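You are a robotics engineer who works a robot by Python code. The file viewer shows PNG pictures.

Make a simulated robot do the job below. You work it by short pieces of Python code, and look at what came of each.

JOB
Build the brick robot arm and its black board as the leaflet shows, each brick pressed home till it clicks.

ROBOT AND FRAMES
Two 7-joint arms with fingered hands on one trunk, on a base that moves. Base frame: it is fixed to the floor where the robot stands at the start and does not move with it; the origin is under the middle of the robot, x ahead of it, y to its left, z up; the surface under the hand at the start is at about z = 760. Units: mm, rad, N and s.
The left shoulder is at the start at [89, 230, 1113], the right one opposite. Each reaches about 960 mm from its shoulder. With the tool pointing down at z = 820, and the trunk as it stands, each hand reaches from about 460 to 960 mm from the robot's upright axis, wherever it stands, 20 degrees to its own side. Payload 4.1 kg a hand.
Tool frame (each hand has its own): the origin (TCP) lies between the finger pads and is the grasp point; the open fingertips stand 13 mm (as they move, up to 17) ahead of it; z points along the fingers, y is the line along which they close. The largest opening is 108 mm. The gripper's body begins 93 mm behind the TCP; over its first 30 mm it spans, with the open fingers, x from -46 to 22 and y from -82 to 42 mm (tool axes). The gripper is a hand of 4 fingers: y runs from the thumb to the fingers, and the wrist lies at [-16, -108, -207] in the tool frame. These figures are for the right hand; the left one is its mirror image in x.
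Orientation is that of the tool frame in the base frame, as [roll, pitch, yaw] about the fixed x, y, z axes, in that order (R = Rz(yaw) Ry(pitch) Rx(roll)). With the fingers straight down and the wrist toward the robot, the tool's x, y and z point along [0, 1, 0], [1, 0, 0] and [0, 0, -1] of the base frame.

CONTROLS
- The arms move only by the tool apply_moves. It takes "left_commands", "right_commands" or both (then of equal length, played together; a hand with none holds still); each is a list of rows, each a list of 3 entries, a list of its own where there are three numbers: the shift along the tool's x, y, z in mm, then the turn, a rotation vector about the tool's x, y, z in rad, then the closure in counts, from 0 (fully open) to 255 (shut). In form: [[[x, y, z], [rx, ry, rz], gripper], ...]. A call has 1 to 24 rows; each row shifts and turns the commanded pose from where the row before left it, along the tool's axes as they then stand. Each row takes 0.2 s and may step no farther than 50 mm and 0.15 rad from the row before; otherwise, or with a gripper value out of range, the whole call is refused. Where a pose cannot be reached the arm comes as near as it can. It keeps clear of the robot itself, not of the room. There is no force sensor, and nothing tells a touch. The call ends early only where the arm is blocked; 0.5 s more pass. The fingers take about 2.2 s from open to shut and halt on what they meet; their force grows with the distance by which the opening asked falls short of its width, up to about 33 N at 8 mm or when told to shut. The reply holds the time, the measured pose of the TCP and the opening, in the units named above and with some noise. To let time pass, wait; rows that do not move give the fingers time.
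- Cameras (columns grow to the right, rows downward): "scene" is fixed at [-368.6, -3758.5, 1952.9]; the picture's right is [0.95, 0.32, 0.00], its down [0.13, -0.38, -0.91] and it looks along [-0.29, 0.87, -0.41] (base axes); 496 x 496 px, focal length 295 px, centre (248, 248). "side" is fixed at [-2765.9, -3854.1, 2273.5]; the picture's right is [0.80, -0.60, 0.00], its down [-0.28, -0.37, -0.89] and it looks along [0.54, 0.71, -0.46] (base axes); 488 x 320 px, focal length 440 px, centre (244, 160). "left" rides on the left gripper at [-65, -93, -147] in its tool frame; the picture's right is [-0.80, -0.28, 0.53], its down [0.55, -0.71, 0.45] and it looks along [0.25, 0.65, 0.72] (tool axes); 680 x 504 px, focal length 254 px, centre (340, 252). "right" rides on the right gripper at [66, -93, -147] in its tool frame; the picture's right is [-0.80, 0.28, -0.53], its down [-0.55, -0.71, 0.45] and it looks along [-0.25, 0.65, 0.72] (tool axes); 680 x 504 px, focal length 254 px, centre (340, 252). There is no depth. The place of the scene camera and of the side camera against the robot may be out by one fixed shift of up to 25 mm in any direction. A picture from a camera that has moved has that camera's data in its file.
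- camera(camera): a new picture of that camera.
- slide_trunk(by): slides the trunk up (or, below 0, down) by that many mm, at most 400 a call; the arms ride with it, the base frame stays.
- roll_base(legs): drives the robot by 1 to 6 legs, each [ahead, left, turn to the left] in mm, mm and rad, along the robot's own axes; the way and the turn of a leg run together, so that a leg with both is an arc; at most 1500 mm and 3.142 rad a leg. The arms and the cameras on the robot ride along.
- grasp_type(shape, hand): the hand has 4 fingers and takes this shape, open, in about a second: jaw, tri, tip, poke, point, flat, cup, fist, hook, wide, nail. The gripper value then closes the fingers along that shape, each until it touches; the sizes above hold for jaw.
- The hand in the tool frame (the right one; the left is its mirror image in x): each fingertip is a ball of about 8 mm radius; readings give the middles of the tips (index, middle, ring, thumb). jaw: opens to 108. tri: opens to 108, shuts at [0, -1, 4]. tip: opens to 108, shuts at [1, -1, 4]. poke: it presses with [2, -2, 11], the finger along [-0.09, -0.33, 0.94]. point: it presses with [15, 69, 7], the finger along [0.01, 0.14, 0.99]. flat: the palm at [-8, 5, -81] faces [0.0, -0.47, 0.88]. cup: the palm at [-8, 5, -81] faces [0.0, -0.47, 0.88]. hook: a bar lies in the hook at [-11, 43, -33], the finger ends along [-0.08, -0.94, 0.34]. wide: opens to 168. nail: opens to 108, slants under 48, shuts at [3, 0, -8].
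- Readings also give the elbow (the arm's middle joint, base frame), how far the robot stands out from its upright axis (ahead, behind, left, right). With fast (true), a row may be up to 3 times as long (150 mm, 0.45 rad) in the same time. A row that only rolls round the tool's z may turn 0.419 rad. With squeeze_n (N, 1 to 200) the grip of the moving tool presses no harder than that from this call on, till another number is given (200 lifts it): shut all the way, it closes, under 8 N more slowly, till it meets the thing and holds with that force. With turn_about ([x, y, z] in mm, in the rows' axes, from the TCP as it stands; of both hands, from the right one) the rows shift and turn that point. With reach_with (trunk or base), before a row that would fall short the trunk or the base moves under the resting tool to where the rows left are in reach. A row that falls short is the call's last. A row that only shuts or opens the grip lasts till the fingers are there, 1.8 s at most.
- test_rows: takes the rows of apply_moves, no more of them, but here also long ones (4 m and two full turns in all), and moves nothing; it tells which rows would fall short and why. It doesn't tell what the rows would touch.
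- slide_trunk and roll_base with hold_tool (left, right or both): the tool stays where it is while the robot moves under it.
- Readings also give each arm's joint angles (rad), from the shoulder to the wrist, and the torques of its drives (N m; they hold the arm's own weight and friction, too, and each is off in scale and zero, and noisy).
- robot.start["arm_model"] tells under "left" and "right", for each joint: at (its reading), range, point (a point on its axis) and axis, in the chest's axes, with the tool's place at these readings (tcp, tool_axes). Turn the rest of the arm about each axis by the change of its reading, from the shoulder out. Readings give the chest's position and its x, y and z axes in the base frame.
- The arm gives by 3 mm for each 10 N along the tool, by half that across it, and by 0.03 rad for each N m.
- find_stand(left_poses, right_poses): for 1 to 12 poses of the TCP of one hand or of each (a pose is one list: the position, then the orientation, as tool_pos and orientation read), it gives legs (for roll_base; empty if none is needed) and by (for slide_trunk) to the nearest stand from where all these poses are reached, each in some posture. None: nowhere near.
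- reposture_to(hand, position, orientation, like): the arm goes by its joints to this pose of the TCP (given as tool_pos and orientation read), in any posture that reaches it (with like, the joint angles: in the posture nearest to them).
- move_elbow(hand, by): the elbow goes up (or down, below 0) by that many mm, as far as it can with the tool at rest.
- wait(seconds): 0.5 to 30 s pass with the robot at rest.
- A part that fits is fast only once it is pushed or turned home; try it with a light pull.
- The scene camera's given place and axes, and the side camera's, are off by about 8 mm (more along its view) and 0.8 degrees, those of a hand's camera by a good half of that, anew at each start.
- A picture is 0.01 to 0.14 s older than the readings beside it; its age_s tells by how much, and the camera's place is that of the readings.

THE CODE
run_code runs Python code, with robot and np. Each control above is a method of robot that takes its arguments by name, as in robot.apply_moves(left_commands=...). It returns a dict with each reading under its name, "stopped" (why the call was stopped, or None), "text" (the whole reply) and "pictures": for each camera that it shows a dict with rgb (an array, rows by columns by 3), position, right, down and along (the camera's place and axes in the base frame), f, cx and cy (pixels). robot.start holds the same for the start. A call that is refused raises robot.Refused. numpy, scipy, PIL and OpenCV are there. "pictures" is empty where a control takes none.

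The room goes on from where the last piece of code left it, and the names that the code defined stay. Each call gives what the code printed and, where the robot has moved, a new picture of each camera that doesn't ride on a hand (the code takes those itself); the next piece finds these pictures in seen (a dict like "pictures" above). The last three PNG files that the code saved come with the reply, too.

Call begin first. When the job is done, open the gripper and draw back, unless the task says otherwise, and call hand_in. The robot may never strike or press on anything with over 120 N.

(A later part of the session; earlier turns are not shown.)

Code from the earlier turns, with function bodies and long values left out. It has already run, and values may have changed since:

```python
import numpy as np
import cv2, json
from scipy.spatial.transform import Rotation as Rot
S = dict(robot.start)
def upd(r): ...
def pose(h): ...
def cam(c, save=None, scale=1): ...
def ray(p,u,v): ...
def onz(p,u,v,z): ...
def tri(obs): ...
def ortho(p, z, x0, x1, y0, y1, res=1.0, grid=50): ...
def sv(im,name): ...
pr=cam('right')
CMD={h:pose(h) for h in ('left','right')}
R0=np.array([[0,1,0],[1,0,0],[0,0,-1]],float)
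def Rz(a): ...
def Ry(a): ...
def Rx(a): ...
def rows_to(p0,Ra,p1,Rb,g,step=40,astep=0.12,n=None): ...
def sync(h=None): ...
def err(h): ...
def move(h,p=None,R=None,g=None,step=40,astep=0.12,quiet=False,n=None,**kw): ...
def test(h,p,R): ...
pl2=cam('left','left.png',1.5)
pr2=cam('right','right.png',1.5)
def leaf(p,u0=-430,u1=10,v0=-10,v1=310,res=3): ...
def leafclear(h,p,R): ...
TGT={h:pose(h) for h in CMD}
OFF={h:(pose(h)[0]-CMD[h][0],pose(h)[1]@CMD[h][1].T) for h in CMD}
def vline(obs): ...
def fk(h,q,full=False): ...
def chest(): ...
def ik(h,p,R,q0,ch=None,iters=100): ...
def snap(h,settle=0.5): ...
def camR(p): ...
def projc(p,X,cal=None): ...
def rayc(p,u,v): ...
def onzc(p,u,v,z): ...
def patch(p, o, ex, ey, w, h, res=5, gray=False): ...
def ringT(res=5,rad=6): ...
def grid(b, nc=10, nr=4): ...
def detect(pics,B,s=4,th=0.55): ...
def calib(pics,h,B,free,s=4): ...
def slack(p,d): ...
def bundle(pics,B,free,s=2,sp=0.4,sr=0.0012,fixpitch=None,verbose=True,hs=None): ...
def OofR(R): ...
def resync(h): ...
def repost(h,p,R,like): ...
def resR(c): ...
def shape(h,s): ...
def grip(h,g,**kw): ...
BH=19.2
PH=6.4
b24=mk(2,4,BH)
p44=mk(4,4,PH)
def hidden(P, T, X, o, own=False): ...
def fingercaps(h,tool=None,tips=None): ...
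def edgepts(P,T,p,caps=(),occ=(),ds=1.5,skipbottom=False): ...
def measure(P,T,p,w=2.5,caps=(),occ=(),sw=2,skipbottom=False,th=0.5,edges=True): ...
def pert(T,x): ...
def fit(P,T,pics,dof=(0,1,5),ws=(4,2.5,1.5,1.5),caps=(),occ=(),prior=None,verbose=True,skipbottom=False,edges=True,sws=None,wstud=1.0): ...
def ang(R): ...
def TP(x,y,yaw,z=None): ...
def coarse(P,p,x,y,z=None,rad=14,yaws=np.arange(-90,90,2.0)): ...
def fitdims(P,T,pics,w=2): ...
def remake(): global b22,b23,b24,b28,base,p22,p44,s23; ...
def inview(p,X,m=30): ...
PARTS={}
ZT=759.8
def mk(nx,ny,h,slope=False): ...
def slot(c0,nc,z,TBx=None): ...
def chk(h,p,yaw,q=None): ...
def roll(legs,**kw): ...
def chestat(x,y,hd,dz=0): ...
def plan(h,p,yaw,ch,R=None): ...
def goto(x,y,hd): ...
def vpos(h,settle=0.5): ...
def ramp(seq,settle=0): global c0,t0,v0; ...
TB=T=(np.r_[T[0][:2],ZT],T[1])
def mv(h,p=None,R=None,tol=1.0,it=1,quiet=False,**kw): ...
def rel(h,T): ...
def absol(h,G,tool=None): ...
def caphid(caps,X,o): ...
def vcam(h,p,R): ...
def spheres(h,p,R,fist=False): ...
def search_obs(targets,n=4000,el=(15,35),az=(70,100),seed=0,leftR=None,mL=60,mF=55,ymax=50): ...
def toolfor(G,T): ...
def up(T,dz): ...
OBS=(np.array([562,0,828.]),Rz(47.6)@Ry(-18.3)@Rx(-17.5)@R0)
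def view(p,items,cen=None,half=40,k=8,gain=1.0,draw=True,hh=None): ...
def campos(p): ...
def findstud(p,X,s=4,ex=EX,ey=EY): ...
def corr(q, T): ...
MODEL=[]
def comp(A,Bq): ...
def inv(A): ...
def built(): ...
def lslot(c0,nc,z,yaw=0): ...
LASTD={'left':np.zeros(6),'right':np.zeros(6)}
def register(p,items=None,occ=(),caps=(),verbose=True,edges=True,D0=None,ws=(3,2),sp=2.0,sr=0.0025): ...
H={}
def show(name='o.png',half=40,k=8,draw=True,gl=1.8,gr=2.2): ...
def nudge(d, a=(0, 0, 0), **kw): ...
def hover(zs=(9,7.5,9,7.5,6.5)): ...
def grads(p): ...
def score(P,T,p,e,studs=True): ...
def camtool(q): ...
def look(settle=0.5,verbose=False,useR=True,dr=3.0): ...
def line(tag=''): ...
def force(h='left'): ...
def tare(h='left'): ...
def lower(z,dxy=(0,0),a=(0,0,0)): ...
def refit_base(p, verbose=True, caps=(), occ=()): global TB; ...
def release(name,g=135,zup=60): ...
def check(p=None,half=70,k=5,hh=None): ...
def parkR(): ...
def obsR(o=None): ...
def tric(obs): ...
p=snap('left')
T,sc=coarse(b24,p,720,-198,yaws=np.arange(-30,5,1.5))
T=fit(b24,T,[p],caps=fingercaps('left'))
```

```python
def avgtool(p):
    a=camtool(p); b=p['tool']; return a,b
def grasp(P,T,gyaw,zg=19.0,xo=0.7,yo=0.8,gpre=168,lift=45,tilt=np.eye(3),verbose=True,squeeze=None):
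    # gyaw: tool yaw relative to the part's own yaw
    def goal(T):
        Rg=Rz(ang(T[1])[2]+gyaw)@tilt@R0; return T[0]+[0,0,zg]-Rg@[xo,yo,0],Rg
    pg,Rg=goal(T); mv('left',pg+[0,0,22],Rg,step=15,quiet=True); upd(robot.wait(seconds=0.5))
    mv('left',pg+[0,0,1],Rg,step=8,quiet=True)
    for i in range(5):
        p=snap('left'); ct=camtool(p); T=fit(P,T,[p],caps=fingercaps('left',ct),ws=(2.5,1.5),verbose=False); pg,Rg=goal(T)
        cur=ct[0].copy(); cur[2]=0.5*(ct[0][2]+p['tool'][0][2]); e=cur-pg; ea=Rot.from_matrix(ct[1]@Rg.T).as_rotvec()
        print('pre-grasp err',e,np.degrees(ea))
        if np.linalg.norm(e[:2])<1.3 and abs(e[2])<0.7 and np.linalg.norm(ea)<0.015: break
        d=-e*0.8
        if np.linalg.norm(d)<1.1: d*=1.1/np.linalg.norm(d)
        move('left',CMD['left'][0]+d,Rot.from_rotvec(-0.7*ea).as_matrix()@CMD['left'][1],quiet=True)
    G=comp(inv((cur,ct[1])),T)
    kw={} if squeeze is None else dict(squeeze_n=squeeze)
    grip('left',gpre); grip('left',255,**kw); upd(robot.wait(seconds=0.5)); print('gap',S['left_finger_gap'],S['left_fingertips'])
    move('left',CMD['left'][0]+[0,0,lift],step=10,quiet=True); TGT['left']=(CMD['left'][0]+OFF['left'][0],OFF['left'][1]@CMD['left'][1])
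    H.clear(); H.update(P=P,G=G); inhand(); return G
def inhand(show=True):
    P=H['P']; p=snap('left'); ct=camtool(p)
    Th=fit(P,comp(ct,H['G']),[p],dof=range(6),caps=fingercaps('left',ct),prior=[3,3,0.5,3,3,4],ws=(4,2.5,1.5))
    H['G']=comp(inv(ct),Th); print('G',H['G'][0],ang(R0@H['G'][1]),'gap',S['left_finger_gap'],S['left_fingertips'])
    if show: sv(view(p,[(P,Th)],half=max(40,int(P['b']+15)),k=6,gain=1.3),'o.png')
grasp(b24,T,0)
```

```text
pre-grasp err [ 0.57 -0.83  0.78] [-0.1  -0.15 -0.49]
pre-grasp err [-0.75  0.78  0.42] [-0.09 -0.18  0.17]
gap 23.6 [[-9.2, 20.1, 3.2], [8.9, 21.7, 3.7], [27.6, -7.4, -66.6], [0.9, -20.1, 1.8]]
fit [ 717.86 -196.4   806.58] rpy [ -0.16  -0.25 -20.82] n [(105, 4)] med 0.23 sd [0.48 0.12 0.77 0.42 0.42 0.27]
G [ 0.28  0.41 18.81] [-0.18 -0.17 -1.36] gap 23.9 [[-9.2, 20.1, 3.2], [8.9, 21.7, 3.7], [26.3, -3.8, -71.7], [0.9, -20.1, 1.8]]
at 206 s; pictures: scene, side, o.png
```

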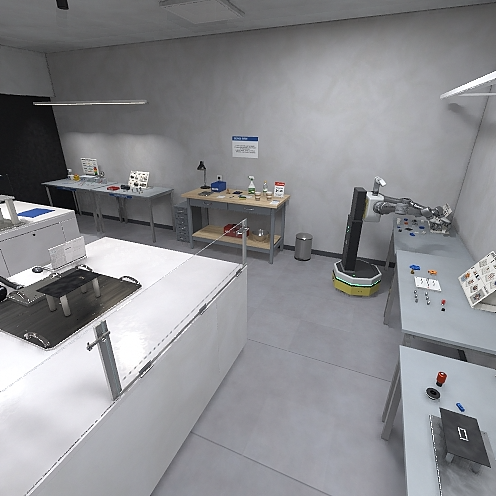

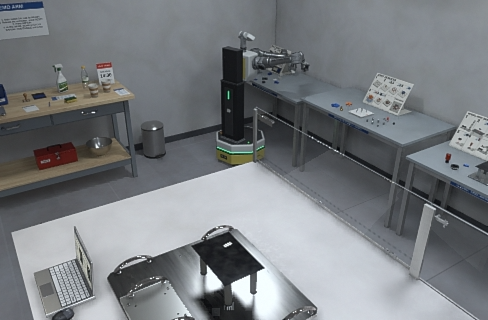

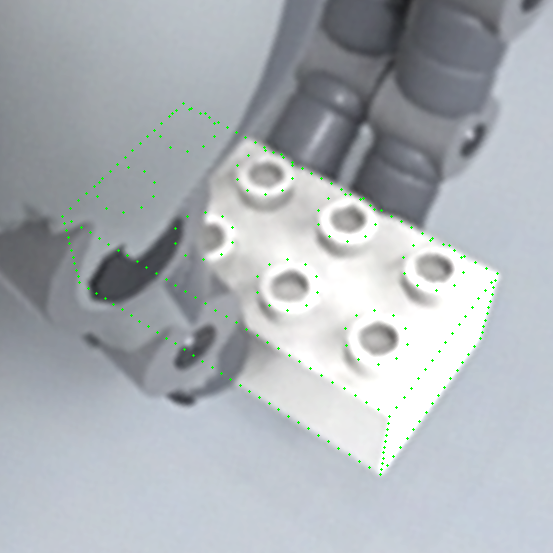

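```python
HM=np.zeros((504,680),np.uint8)
cv2.fillPoly(HM,[np.array([(0,230),(235,170),(275,180),(278,235),(290,255),(312,283),(324,313),(332,340),(335,375),(285,390),(215,320),(100,450),(0,504)],np.int32)],1)
_measure=measure
def inmask(uv,m):
    u=np.clip(np.round(uv).astype(int),0,[679,503]); return m[u[:,1],u[:,0]]>0
HM2=cv2.dilate(HM,np.ones((9,9),np.uint8))
def measure(P,T,p,*a,**kw):
    EM,SM=_measure(P,T,p,*a,**kw)
    if p['cam']=='left':
        if len(EM): EM=EM[~inmask(EM[:,3:5],HM)]
        if len(SM): SM=SM[~inmask(SM[:,3:5],HM2)]
    return EM,SM
def over(dz):
    mv('left',*toolfor(H['G'],up(comp(TB,H['L']),dz)))
H['L']=lslot(5,4,PH,0)
mv('left',[650,-215,850],Rz(-15)@R0,step=25); mv('left',[520,-150,860],Rz(-10)@R0); over(60)
obsR(); over(18)
LASTD['right']=np.zeros(6); q=register(snap('right',1.0),occ=[(H['P'],absol('left',H['G']))],caps=fingercaps('left'),ws=(4,3,2)); LASTD['right']=q['D']
look(verbose=True); line(); show(half=50,k=7,gl=1.2,gr=1.5)
```

```text
left at [ 649.6 -212.2  849.9] e [-0.4  2.8 -0.1] [ 0.04 -0.28  0.29] gap 23.5 el [302.7, 73.5, 1054.6] t 206.8
left at [ 518.3 -147.8  860.8] e [-1.7  2.2  0.8] [ 0.26  0.16 -0.13] gap 23.2 el [243.7, 187.7, 1048.5] t 208.2
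left at [498.  169.8 845.7] e [-0.91  1.8   0.69] [-0.12  0.05  0.17] gap 23.6 el [74.1, 329.6, 1092.9] t 211.1
right at [562.6   0.7 828.7] e [0.6 0.7 0.7] [ 0.11 -0.25  0.2 ] gap 0.4 el [388.0, -431.2, 966.8] t 216.3
left at [501.1 167.8 805.1] e [ 2.19 -0.2   2.09] [-0.23  0.06  0.17] gap 23.1 el [81.8, 328.2, 1070.6] t 218.0
reg right [-0.95 -0.81  0.31] [-0.05  0.02  0.04] n (189, 14) med 0.2
reg left [ 0.21 -1.12 -0.33] [0.09 0.03 0.04] n (132, 9) med 0.14
fit [500.96 167.17 785.35] rpy [ 0.81  0.32 -6.84] n [(105, 4)] med 0.15 sd [0.22 0.11 0.28 0.31 0.39 0.3 ]
reg right [-0.85 -0.76  0.07] [-0.02  0.01  0.05] n (186, 15) med 0.18
depth 0.25 [0.8  0.81 0.81 0.81 0.82 0.85 0.9  0.98 1.07 1.16 1.25 1.33 1.38 1.4  1.4  1.37 1.31 1.24 1.16 1.06 0.96 0.89 0.83 0.78 0.75]
fit [500.88 167.2  785.2 ] rpy [ 0.76  0.53 -6.62] n [(105, 4), (118, 6)] med 0.18 sd [0.1  0.08 0.1  0.19 0.21 0.16]
 e [ 1.71 -0.9  19.  ] ang [0.76 0.53 0.52] aim None G [ 0.22  0.09 18.9 ] sc 1.4 gap 23.1 t 219.5
at 220 s; pictures: scene, side, o.png
```

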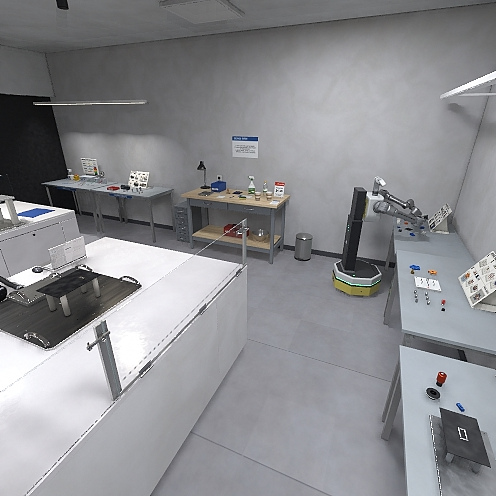

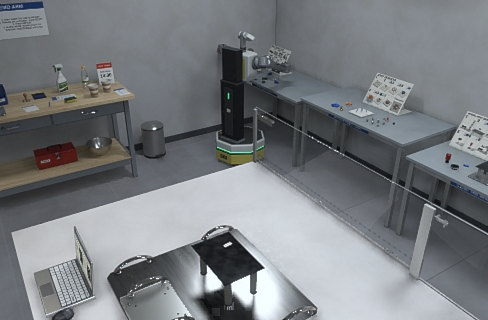

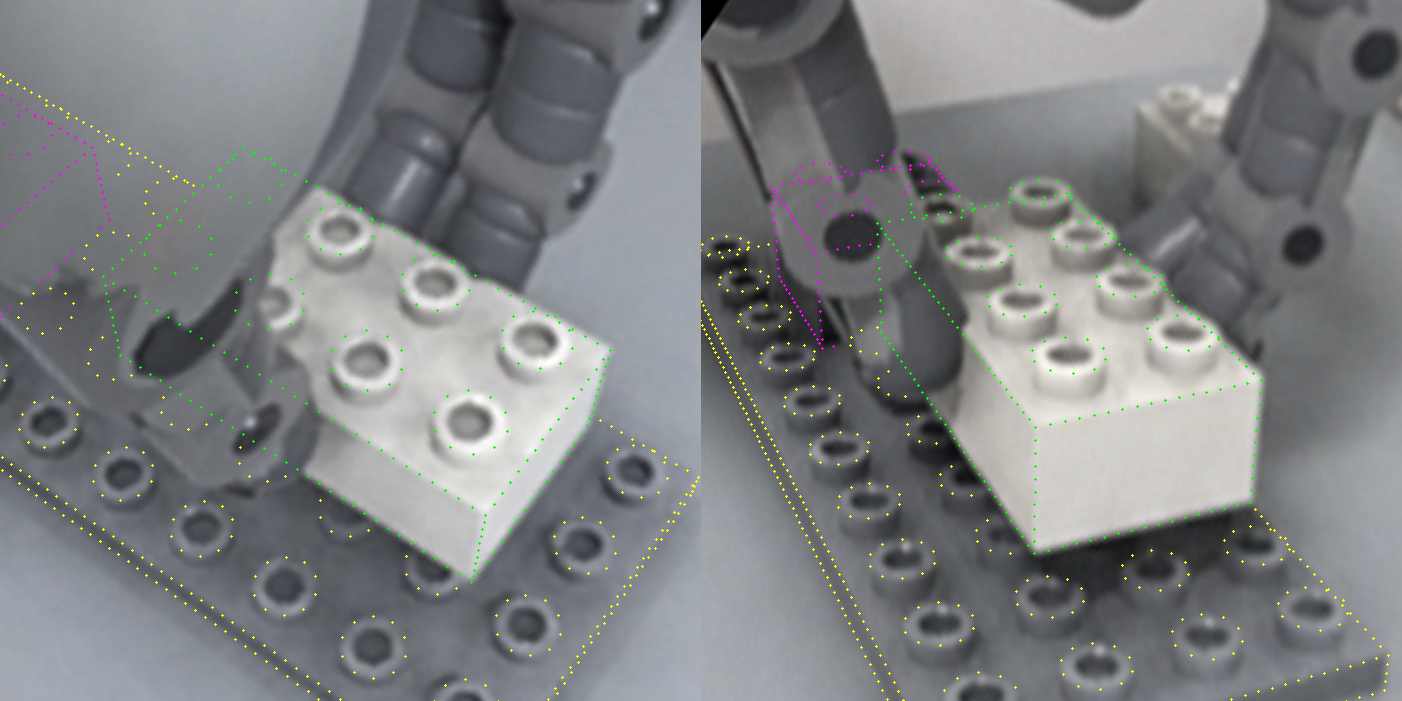

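```python
hover(); tare(); lower(3.5); lower(1.0); show(half=50,k=7,gl=1.2,gr=1.5)
```

```text
start e [ 1.71 -0.89 19.04] ang [0.8  0.55 0.49] aim [ 1.71 -0.89 19.04] G [ 0.22  0.09 18.89] sc 1.41 gap 23.1 t 220.0
 e [ 0.64 -0.41  8.27] ang [-0.12 -0.29 -1.59] aim [ 0.32 -0.2   8.63] G [-0.24  0.1  18.82] sc 1.43 gap 22.3 t 221.2
 e [-0.11 -0.97  6.88] ang [-0.23 -0.26 -0.6 ] aim [-0.04 -0.32  7.29] G [-0.12  0.24 19.16] sc 1.42 gap 22.3 t 222.4
 e [-1.09 -0.67  8.58] ang [ 0.18 -0.09 -0.57] aim [-0.27 -0.17  8.9 ] G [-0.2   0.11 18.92] sc 1.42 gap 22.3 t 223.7
 e [-0.73 -0.97  6.66] ang [ 0.11 -0.08 -0.62] aim [-0.15 -0.19  7.33] G [-0.17  0.23 19.09] sc 1.42 gap 22.3 t 224.9
 e [-0.55 -0.94  5.33] ang [0.15 0.03 0.52] aim [-0.09 -0.16  6.3 ] G [ 0.07  0.18 19.  ] sc 1.45 gap 22.8 t 226.1
 e [-0.33 -1.13  3.99] ang [ 0.35 -0.14  0.58] aim [-0.09 -0.16  3.5 ] G [ 0.16  0.29 18.98] sc 1.45 gap 22.8 t 227.3
     F [-1.26 -0.78  2.7 ]
 e [-0.3  -1.14  4.  ] ang [ 0.3  -0.19  0.61] aim [-0.09 -0.16  1.  ] G [ 0.19  0.28 18.88] sc 1.43 gap 23.1 t 228.5
     F [-0.13  0.49  3.48]
at 228 s; pictures: scene, side, o.png
```

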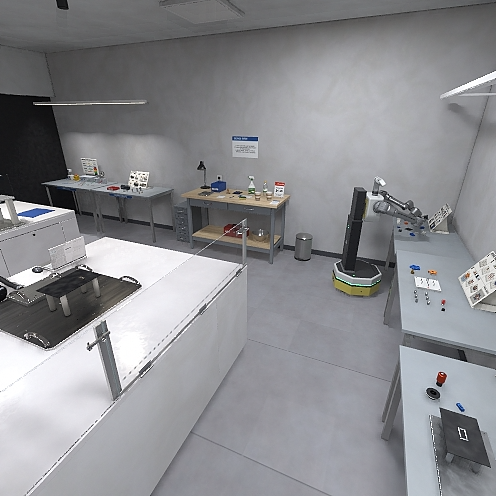

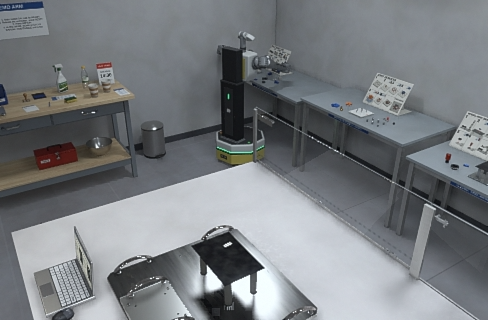

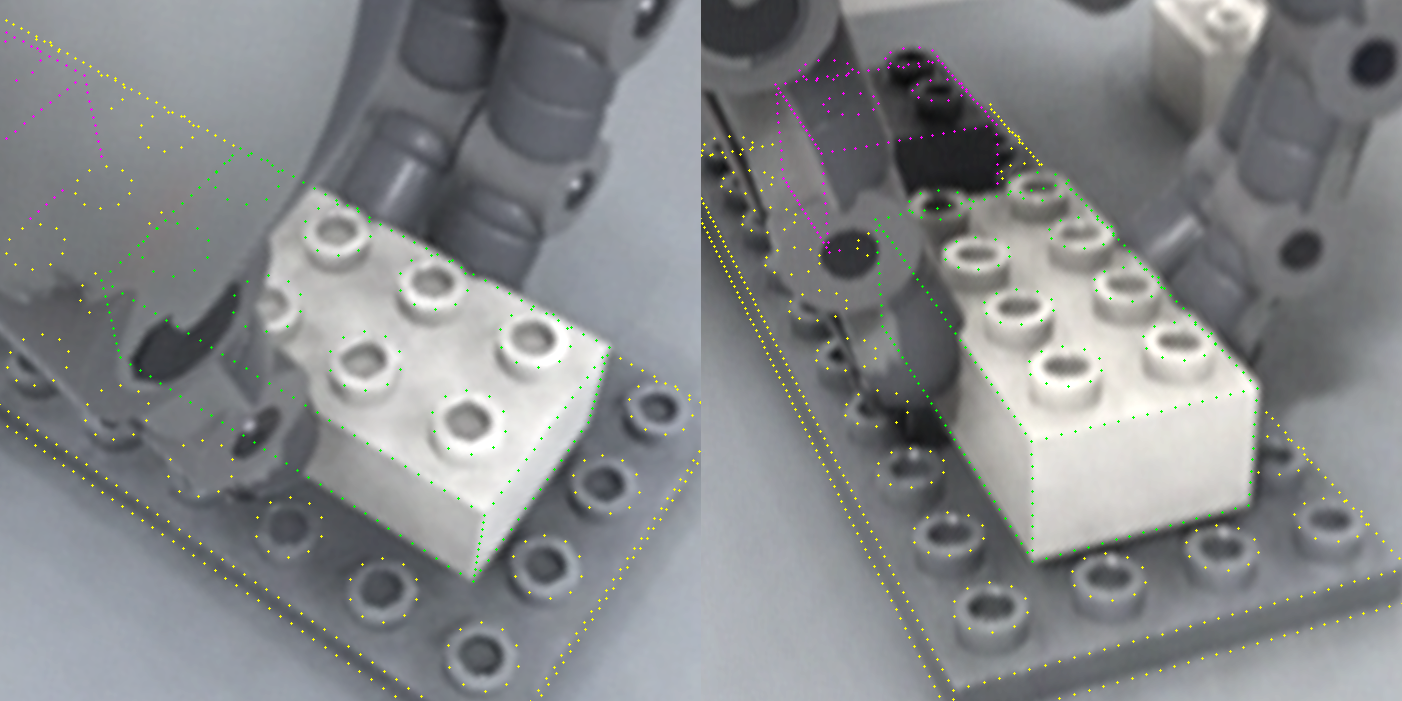

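```python
def seat(n=5,zs=3.45,tol=0.65,zl=1.5):
    for i in range(n):
        e,ea=H['e'],H['ea']
        if e[2]<zs and np.linalg.norm(e[:2])<tol+0.3: return True
        lower(6.0,-0.8*e[:2],[0,0,-0.6*ea[2]])
        e,ea=H['e'],H['ea']
        lower(zl,-0.5*e[:2],[0,0,-0.4*ea[2]])
    return H['e'][2]<zs
print(seat(3))
```

```text
e [0.33 0.32 6.05] ang [-0.12  0.04  1.36] aim [0.15 0.75 6.  ] G [ 0.35 -0.08 18.76] sc 1.43 gap 22.9 t 229.7
     F [-1.04  0.02  0.43]
 e [0.21 0.27 3.34] ang [ 0.33 -0.18 -0.29] aim [-0.02  0.59  1.5 ] G [ 0.52  0.08 18.72] sc 1.42 gap 22.8 t 230.9
     F [-0.03 -0.23  3.9 ]
True
at 231 s; pictures: scene, side
```

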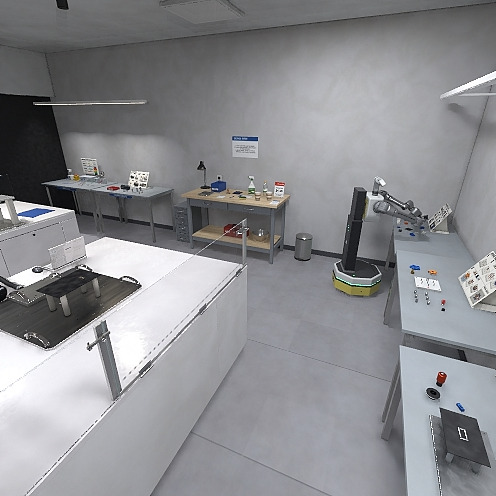

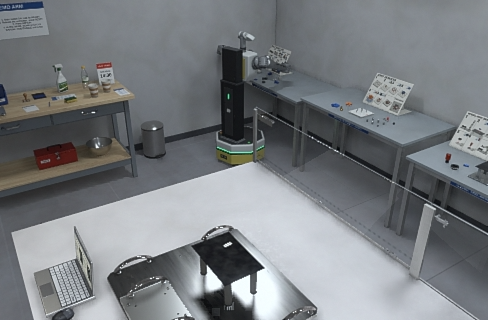

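```python
def press(zs=(-2,-5,-8,-11,-14),extra=2.5):
    for z in zs:
        lower(z)
        if H['e'][2]<0.7:
            if extra: lower(z-extra)
            return True
        if np.abs(H['ea'][:2]).max()>4 or np.linalg.norm(H['e'][:2])>1.5: print('off'); return False
    return False
print(press()); show(half=50,k=7,gl=1.2,gr=1.5)
```

```text
e [0.27 0.29 3.08] ang [ 0.15 -0.12 -0.35] aim [-0.02  0.59 -2.  ] G [ 0.54  0.03 18.65] sc 1.44 gap 22.9 t 232.1
     F [-1.74 -0.32  8.45]
 e [0.25 0.24 2.9 ] ang [ 0.11 -0.14 -0.39] aim [-0.02  0.59 -5.  ] G [ 0.34 -0.06 18.24] sc 1.45 gap 22.6 t 233.3
     F [-3.16 -0.41 14.01]
 e [0.22 0.26 0.89] ang [ 0.22 -0.81 -0.24] aim [-0.02  0.59 -8.  ] G [ 0.37 -0.28 17.77] sc 1.43 gap 23.2 t 234.5
     F [ 0.64 -0.59 13.63]
 e [0.27 0.26 0.08] ang [ 0.34 -0.79 -0.23] aim [ -0.02   0.59 -11.  ] G [ 0.37 -0.29 17.68] sc 1.42 gap 23.2 t 235.8
     F [-0.95  0.13 17.34]
 e [0.26 0.27 0.11] ang [ 0.44 -0.42 -0.3 ] aim [ -0.02   0.59 -13.5 ] G [ 0.44 -0.71 17.04] sc 1.42 gap 23.8 t 237.0
     F [-1.86  0.93 21.49]
True
at 237 s; pictures: scene, side, o.png
```

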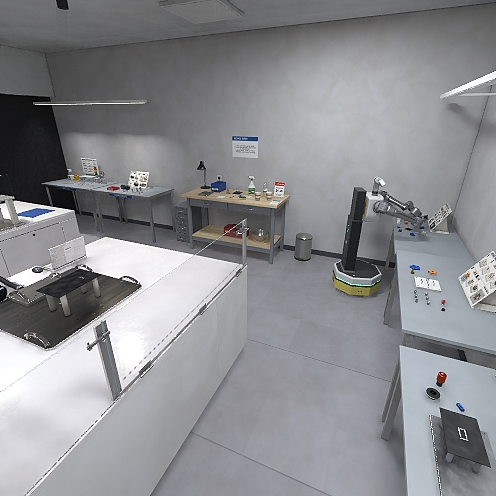

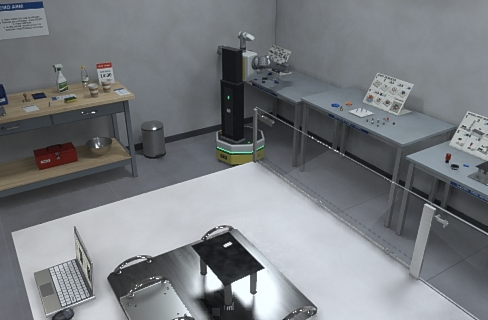

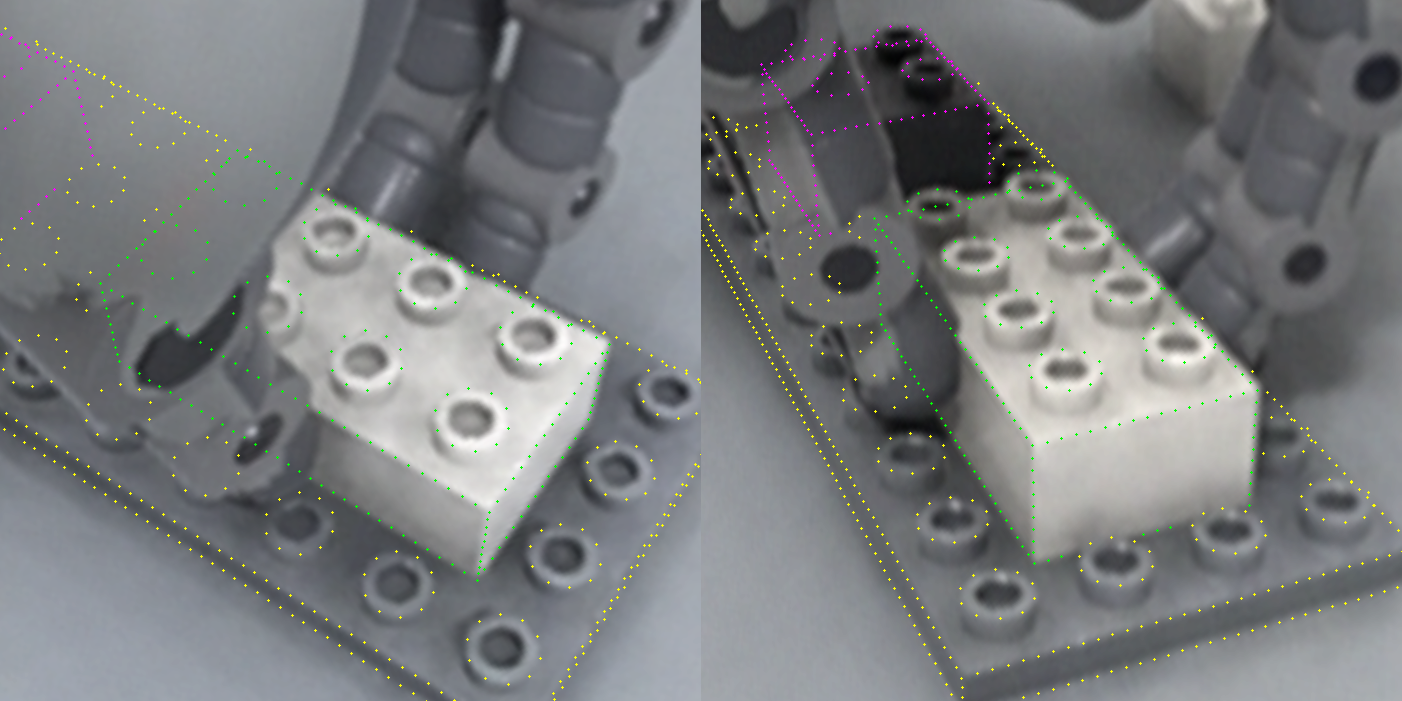

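```python
BIAS=np.array([0.22,0.27,0])
_look=look
def look(*a,**k):
    _look(*a,**k); H['e']=H['e']-BIAS; return H['e'],H['ea']
def pulltest(z=3.0):
    lower(-3); lower(z); D=H['qs'][1]['D']; print('   plate moved (right view):',D[:3],np.degrees(D[3:]))
pulltest(); p=release('white24'); check(p,half=90,k=4,hh=60)
def goover(name,gyaw,dz=62,via=None,g=None,rad=10,yr=8):
    P,T=PARTS[name]; yw=ang(T[1])[2]; Rg=Rz(yw+gyaw)@R0
    mv('left',np.r_[T[0][:2],max(850,TGT['left'][0][2])],Rg,quiet=True,g=g); mv('left',T[0]+[0,0,dz],Rg,step=20)
    p=snap('left'); T,sc=coarse(P,p,T[0][0],T[0][1],rad=rad,yaws=yw+np.arange(-yr,yr+1,1.5)); print('coarse',T[0],ang(T[1]),round(sc,2))
    T=fit(P,T,[p],caps=fingercaps('left',camtool(p))); PARTS[name]=(P,T); print(S['left_joint angles'])
    sv(view(p,[(P,T)],half=max(45,int(P['b']+20)),k=5,gain=1.3),'o.png'); return P,T
parkR()
P,T=goover('blue23',0)
```

```text
e [-0.03 -0.01  0.09] ang [ 0.46 -0.22 -0.29] aim [-0.02  0.59 -3.  ] G [ 0.38 -0.65 17.91] sc 1.36 gap 23.5 t 238.2
     F [0.36 0.13 3.76]
 e [ 0.36  0.08 -0.28] ang [ 0.35 -0.12 -0.41] aim [-0.02  0.59  3.  ] G [ 0.22 -0.22 18.6 ] sc 0.74 gap 23.2 t 239.4
     F [-1.82 -0.21  0.55]
   plate moved (right view): [-2.82  0.77 -0.52] [ 0.08 -0.   -0.43]
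 e [-0.03  0.02  0.14] ang [ 0.49 -0.38 -0.22] aim [-0.02  0.59 -1.5 ] G [ 0.38 -0.68 17.92] sc 1.42 gap 23.2 t 240.6
     F [-2.95  0.33  3.45]
plate [501.05 201.01 762.15] [-0.22 -0.06 -7.17] n (258, 14) med 0.15
dark1 [ 0.08  0.08 -0.03] [-0.28  0.03 -0.29]
white24 [0.21 0.11 0.15] [ 0.26 -0.69  0.03]
right at [ 500.3 -600.8  928.4] e [ 0.3 -0.8 -1.6] [ 0.51  0.13 -0.23] gap 0.4 el [125.4, -843.3, 1192.4] t 249.0
left at [545.9   8.2 820.1] e [ 0.51 -1.27 -1.7 ] [ 0.05 -0.11 -0.28] gap 51.7 el [211.2, 230.5, 1060.0] t 252.8
coarse [546.99   7.47 759.8 ] [  0.    0.  -77.5] 0.57
fit [547.33   7.42 759.8 ] rpy [  0.     0.   -77.32] n [(129, 5)] med 0.21 sd [0.08 0.08 0.   0.   0.   0.25]
[1.241, 0.843, -1.114, 1.435, 1.92, -1.121, -0.852]
at 253 s; pictures: scene, side, chk.png, o.png
```

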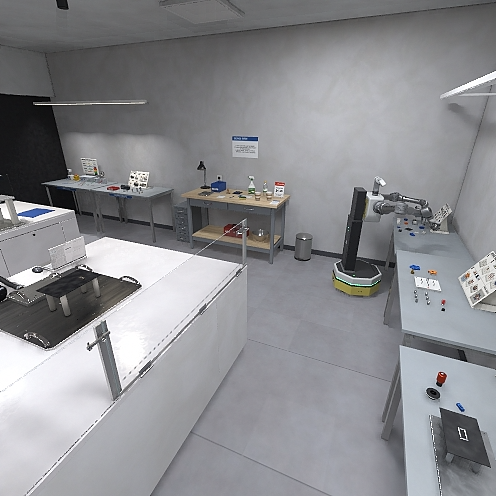

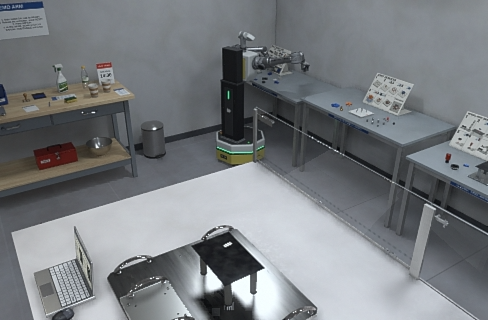

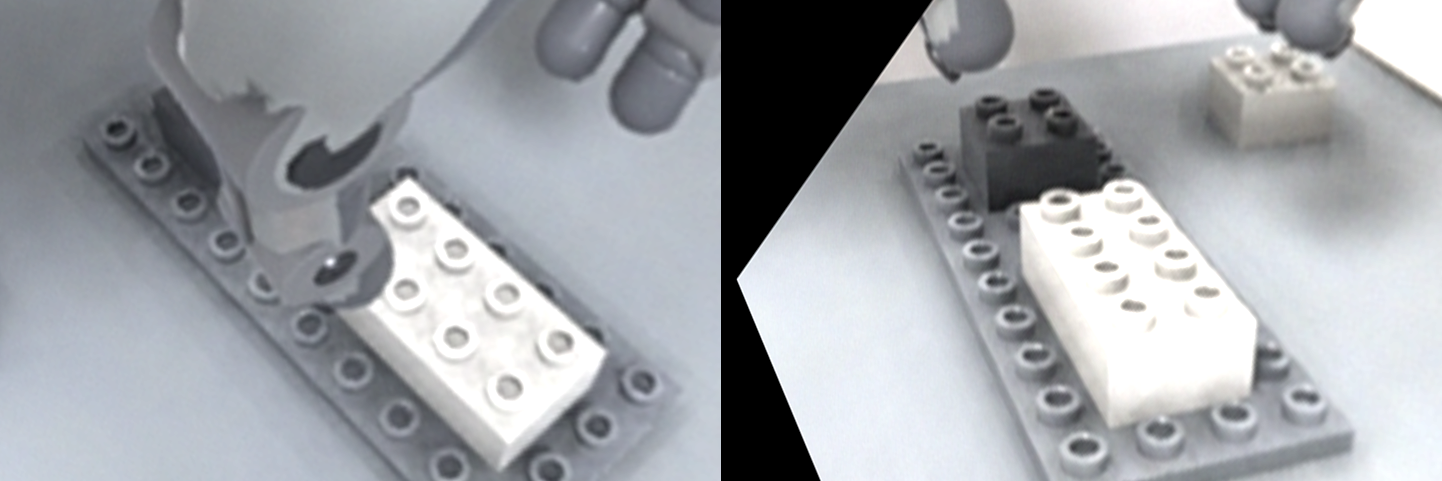

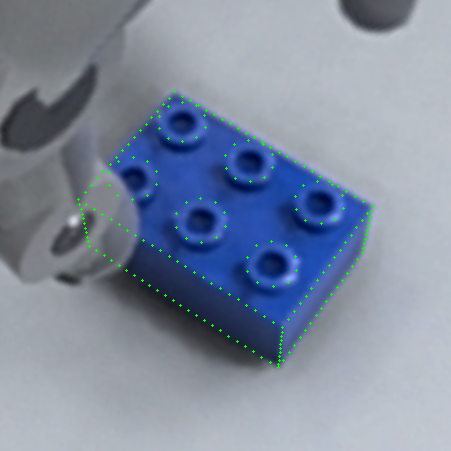

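```python
def pulltest(z=3.0):
    lower(-2.5); D0=LASTD['right'].copy(); LASTD['right'][2]-=z; lower(z); D=H['qs'][1]['D']-D0
    c=TB[0]+TB[1]@H['L'][0]; mvd=-(D[:3]+np.cross(D[3:],c-campos(H['qs'][1])))
    print('   plate moved with the part by',mvd,'n',H['qs'][1]['n']); LASTD['right']=D0
def setup(L,dz=18):
    H['L']=L; over(55); obsR(); over(dz)
    LASTD['right']=np.zeros(6); q=register(snap('right',1.0),occ=[(H['P'],absol('left',H['G']))],caps=fingercaps('left'),ws=(5,3,2)); LASTD['right']=q['D']
    look(verbose=True); line(); show(half=50,k=7,gl=1.3,gr=1.6)
grasp(P,T,0)
mv('left',[520,60,860],Rz(-50)@R0)
setup(lslot(6,3,PH+BH,0))
```

```text
pre-grasp err [ 1.31 -1.07  2.53] [ 0.09 -0.16  0.12]
pre-grasp err [0.02 0.32 0.11] [-0.01 -0.18  0.22]
gap 22.0 [[-10.0, 22.1, 3.8], [9.9, 20.1, 4.1], [27.0, -5.3, -70.4], [0.4, -20.7, 2.9]]
fit [545.09   7.83 804.34] rpy [ -0.7    0.9  -76.97] n [(94, 3)] med 0.15 sd [0.33 0.49 0.88 0.52 0.39 0.29]
G [-0.05  0.96 19.7 ] [-0.45  0.95  0.21] gap 22.1 [[-9.7, 19.2, 3.6], [9.9, 20.1, 4.1], [27.7, -3.9, -71.4], [0.4, -20.7, 2.9]]
left at [518.9  60.1 861.3] e [-1.1  0.1  1.3] [-0.49  0.26  0.05] gap 22.3 el [143.5, 291.8, 1092.3] t 264.8
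left at [496.4 164.3 859.8] e [ 1.63  2.91 -0.28] [ 0.48 -0.35  0.06] gap 22.3 el [70.2, 332.7, 1097.1] t 266.8
right at [562.4  -2.4 828.8] e [ 0.4 -2.4  0.8] [-0.26  0.08  0.11] gap 0.4 el [387.7, -431.8, 959.6] t 271.4
left at [493.2 161.1 819.6] e [-1.57 -0.29 -3.48] [-0.03  0.18 -0.05] gap 22.5 el [69.4, 327.6, 1075.5] t 272.8
reg right [-1.76  0.88 -1.69] [ 0.08 -0.18 -0.24] n (288, 13) med 0.27
reg left [-0.06 -0.19 -1.65] [0.27 0.01 0.  ] n (250, 11) med 0.15
fit [494.47 161.02 800.35] rpy [ 0.62  0.1  -6.95] n [(93, 3)] med 0.15 sd [0.29 0.13 0.4  0.35 0.44 0.26]
reg right [-1.72  0.84 -1.61] [ 0.08 -0.15 -0.24] n (291, 13) med 0.25
depth -1.25 [0.78 0.86 0.95 1.03 1.08 1.12 1.14 1.13 1.09 1.02 0.95 0.85 0.75 0.65 0.56 0.5  0.44 0.41 0.39 0.37 0.36 0.35 0.35 0.37 0.39]
fit [493.55 160.84 801.63] rpy [ 0.83 -0.05 -6.98] n [(93, 3), (98, 4)] med 0.27 sd [0.14 0.09 0.11 0.25 0.32 0.21]
 e [-2.65 -1.06 16.23] ang [ 0.83 -0.05  0.2 ] aim None G [-0.07 -0.12 18.58] sc 1.14 gap 22.5 t 274.3
at 274 s; pictures: scene, side, o.png
```

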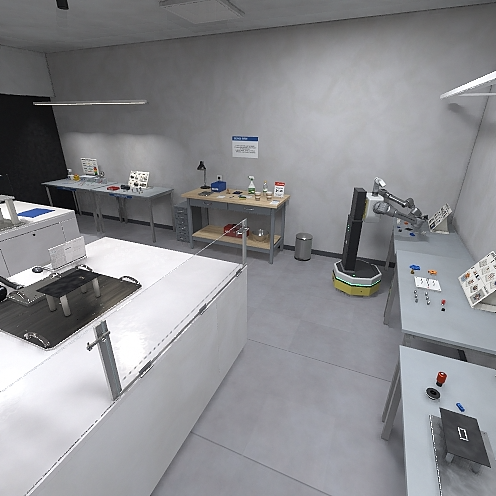

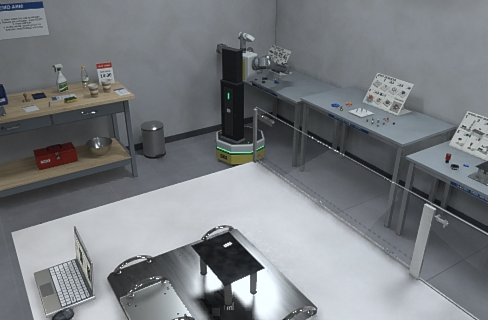

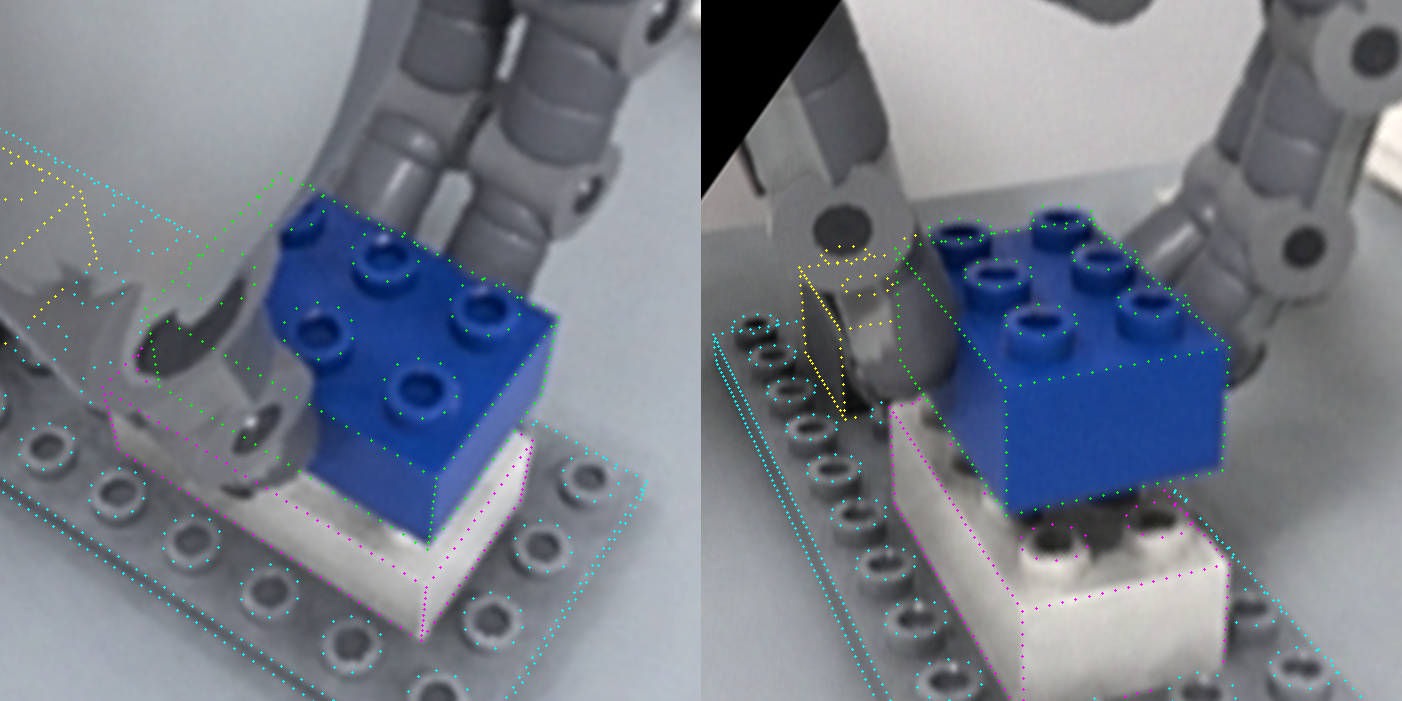

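```python
def hover(zs=(9,7.5,9,7.5)):
    e,ea=look(); H['aim']=e.copy(); aa=ea.copy(); line('start')
    for i,z in enumerate(zs):
        nudge(np.array([0,0,z])-H['aim'],-aa); H['aim']=np.array([0,0,z],float)
        e,ea=look(); k=max(0.45,1/(i+1.6))
        H['aim']=H['aim']+k*(e-H['aim']); aa=k*ea; line()
    nudge(np.array([0,0,6])-H['aim'],-aa); H['aim']=np.array([0,0,6.]); look(); line(); tare()
    lower(1.5,-0.45*H['e'][:2],[0,0,-0.4*H['ea'][2]])
hover(); ok=seat(3); print('seated',ok)
if ok: print(press())
show(half=50,k=7,gl=1.3,gr=1.6)
```

```text
start e [-2.68 -1.07 16.21] ang [ 0.8  -0.01  0.18] aim [-2.68 -1.07 16.21] G [-0.06 -0.13 18.64] sc 1.15 gap 22.5 t 274.9
 e [ 0.52 -0.27  9.61] ang [-1.14 -0.3  -2.14] aim [ 0.33 -0.17  9.38] G [-0.99 -0.29 18.59] sc 1.19 gap 21.8 t 276.1
 e [ 0.94 -0.09  7.64] ang [-0.31  0.1   0.72] aim [ 0.42 -0.04  7.56] G [-0.29 -0.18 18.74] sc 1.15 gap 22.1 t 277.3
 e [-0.43 -0.65  9.65] ang [0.11 0.25 0.24] aim [-0.19 -0.29  9.29] G [-0.26 -0.19 18.77] sc 1.15 gap 22.1 t 278.5
 e [-0.22 -0.47  7.6 ] ang [-0.06  0.41  0.29] aim [-0.1  -0.21  7.55] G [-0.31 -0.22 18.78] sc 1.19 gap 22.1 t 279.7
 e [-0.84 -0.66  6.49] ang [-0.29  0.1   0.26] aim [0. 0. 6.] G [-0.33 -0.33 18.64] sc 1.19 gap 22.1 t 280.9
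 e [-0.6  -0.85  3.93] ang [ 0.52 -0.01  0.42] aim [0.38 0.29 1.5 ] G [-0.18 -0.46 18.07] sc 1.2 gap 22.4 t 282.1
     F [ 0.74 -0.06  2.46]
 e [-0.27 -0.39  6.54] ang [-0.23 -0.15 -1.53] aim [0.86 0.98 6.  ] G [-0.77 -0.58 18.42] sc 1.21 gap 22.3 t 283.3
     F [ 0.39 -0.5  -0.26]
 e [-0.44 -1.08  3.87] ang [ 0.54  0.22 -2.13] aim [1.   1.17 1.5 ] G [-0.88 -1.09 18.02] sc 1.21 gap 21.9 t 284.5
     F [-1.8  -1.32  5.13]
 e [-0.24  0.06  6.31] ang [-0.2  -0.29 -0.49] aim [1.35 2.04 6.  ] G [-0.78 -0.46 18.8 ] sc 1.22 gap 22.3 t 285.7
     F [-0.59 -0.62  0.89]
 e [-0.07 -0.14  3.11] ang [-0.11 -0.21  0.17] aim [1.47 2.01 1.5 ] G [-0.92 -0.77 18.11] sc 1.23 gap 22.3 t 286.9
     F [ 1.31 -0.81  1.8 ]
seated True
 e [0.07 0.12 2.59] ang [ 0.04 -0.56  0.06] aim [ 1.47  2.01 -2.  ] G [-0.63 -0.72 18.02] sc 1.24 gap 22.7 t 288.3
     F [-0.21 -0.09  7.09]
 e [-0.21 -0.07  2.6 ] ang [ 0.34 -0.48 -0.03] aim [ 1.47  2.01 -5.  ] G [-0.71 -1.   17.23] sc 1.24 gap 22.8 t 289.5
     F [ 0.99 -0.34 11.66]
 e [-0.05  0.05 -0.02] ang [ 0.1  -0.7   0.01] aim [ 1.47  2.01 -8.  ] G [-0.76 -0.95 17.09] sc 1.19 gap 22.7 t 290.7
     F [-0.76 -0.46 12.27]
 e [-0.1   0.01 -0.05] ang [ 0.   -0.28  0.09] aim [  1.47   2.01 -10.5 ] G [-0.83 -1.18 16.66] sc 1.2 gap 22.6 t 291.9
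     F [-2.26  0.02 16.69]
True
at 292 s; pictures: scene, side, o.png
```

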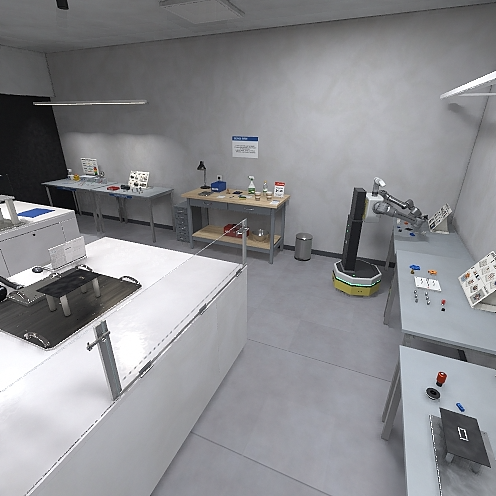

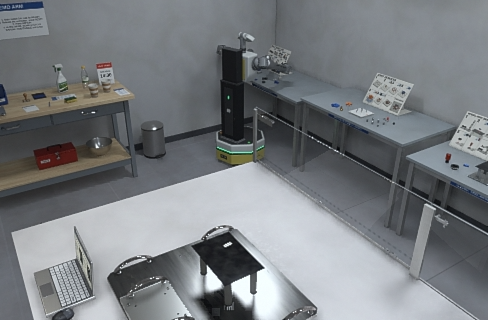

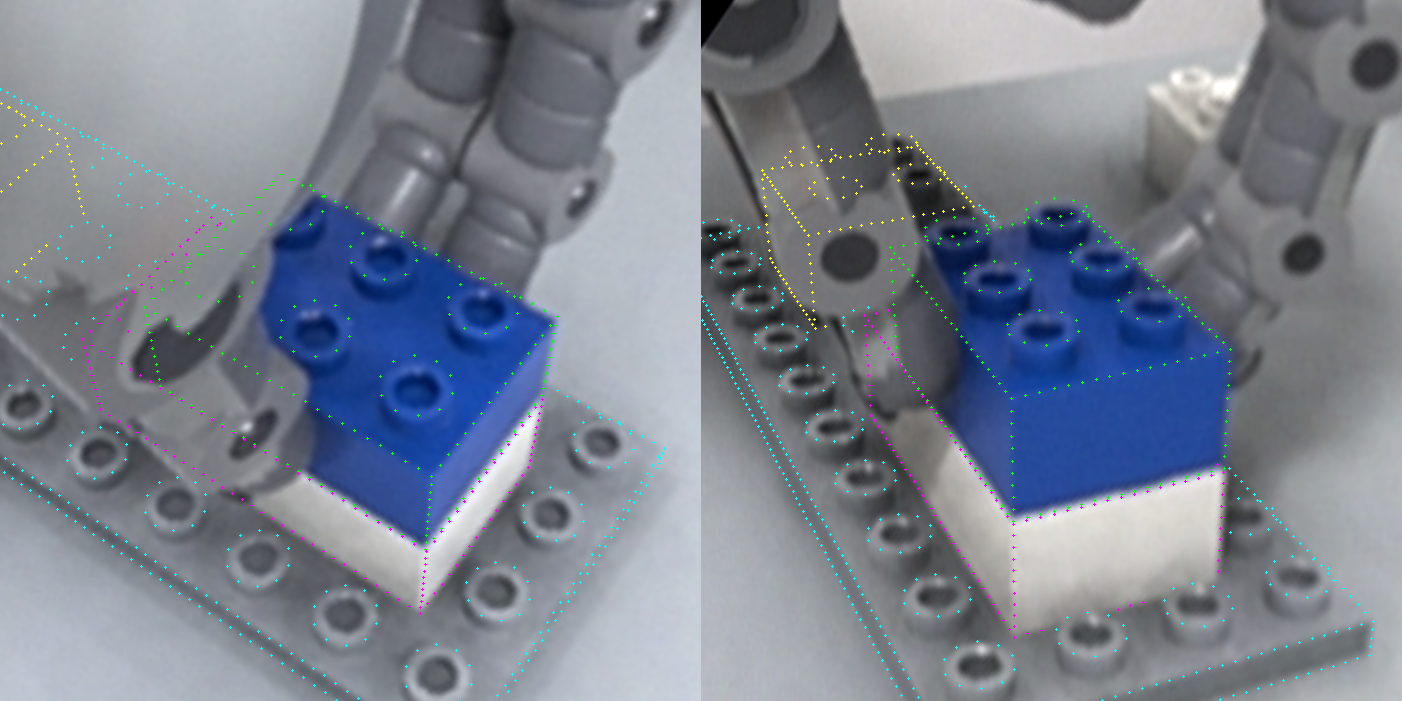

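```python
pulltest(); p=release('blue23'); check(p,half=90,k=4,hh=60)
parkR()
PARTS['black']=(p44,TP(391,-90,-42))
r=test('left',[391,-90,775],Rz(-42)@R0)
P,T=goover('black',0,dz=70,g=65,rad=7,yr=12)
```

```text
e [-0.13 -0.08 -0.  ] ang [-0.09 -0.08  0.12] aim [ 1.47  2.01 -2.5 ] G [-0.95 -0.95 17.59] sc 1.17 gap 22.1 t 293.1
     F [0.08 0.19 3.56]
 e [ 3.03  1.8  -1.43] ang [-1.32 -0.46 -0.03] aim [1.47 2.01 3.  ] G [ 0.02  1.81 22.7 ] sc 0.4 gap 22.0 t 294.5
     F [-0.98 -0.09  0.11]
   plate moved with the part by [-0.18 -0.86  4.7 ] n (249, 13)
 e [ 3.92  1.71 -5.94] ang [ 0.16 -1.25 -0.64] aim [ 1.47  2.01 -1.5 ] G [ 0.48  3.04 24.02] sc 0.39 gap 21.6 t 295.9
     F [ 0.74 -0.29  0.52]
plate [503.3  202.11 760.7 ] [-0.14  0.1  -6.94] n (345, 18) med 0.25
white24 [-0.19 -0.2   0.94] [0.09 0.71 0.03]
blue23 [ 0.05  0.21 -0.19] [-0.03  0.05 -0.17]
right at [ 500.7 -599.2  925.3] e [ 0.7  0.8 -4.7] [-0.22 -0.11  0.11] gap 0.4 el [130.1, -843.2, 1186.2] t 304.9
every row is in reach
left fingertips at the last pose, as now bent (base frame): [[409.0, -119.0, 771.0], [422.0, -105.0, 771.0], [404.0, -65.0, 835.0], [368.0, -65.0, 773.0]]
left at [388.6 -88.3 832.1] e [-2.4  1.7  2.3] [-0.07  0.01  0.3 ] gap 82.4 el [143.9, 290.9, 1059.6] t 308.4
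coarse [392.8 -87.4 759.8] [  0.   0. -42.] 0.44
fit [392.91 -87.42 759.8 ] rpy [  0.     0.   -41.72] n [(170, 15)] med 0.49 sd [0.06 0.05 0.   0.   0.   0.13]
[1.154, 1.063, -1.304, 2.342, 0.929, -0.935, 0.74]
at 309 s; pictures: scene, side, chk.png, o.png
```

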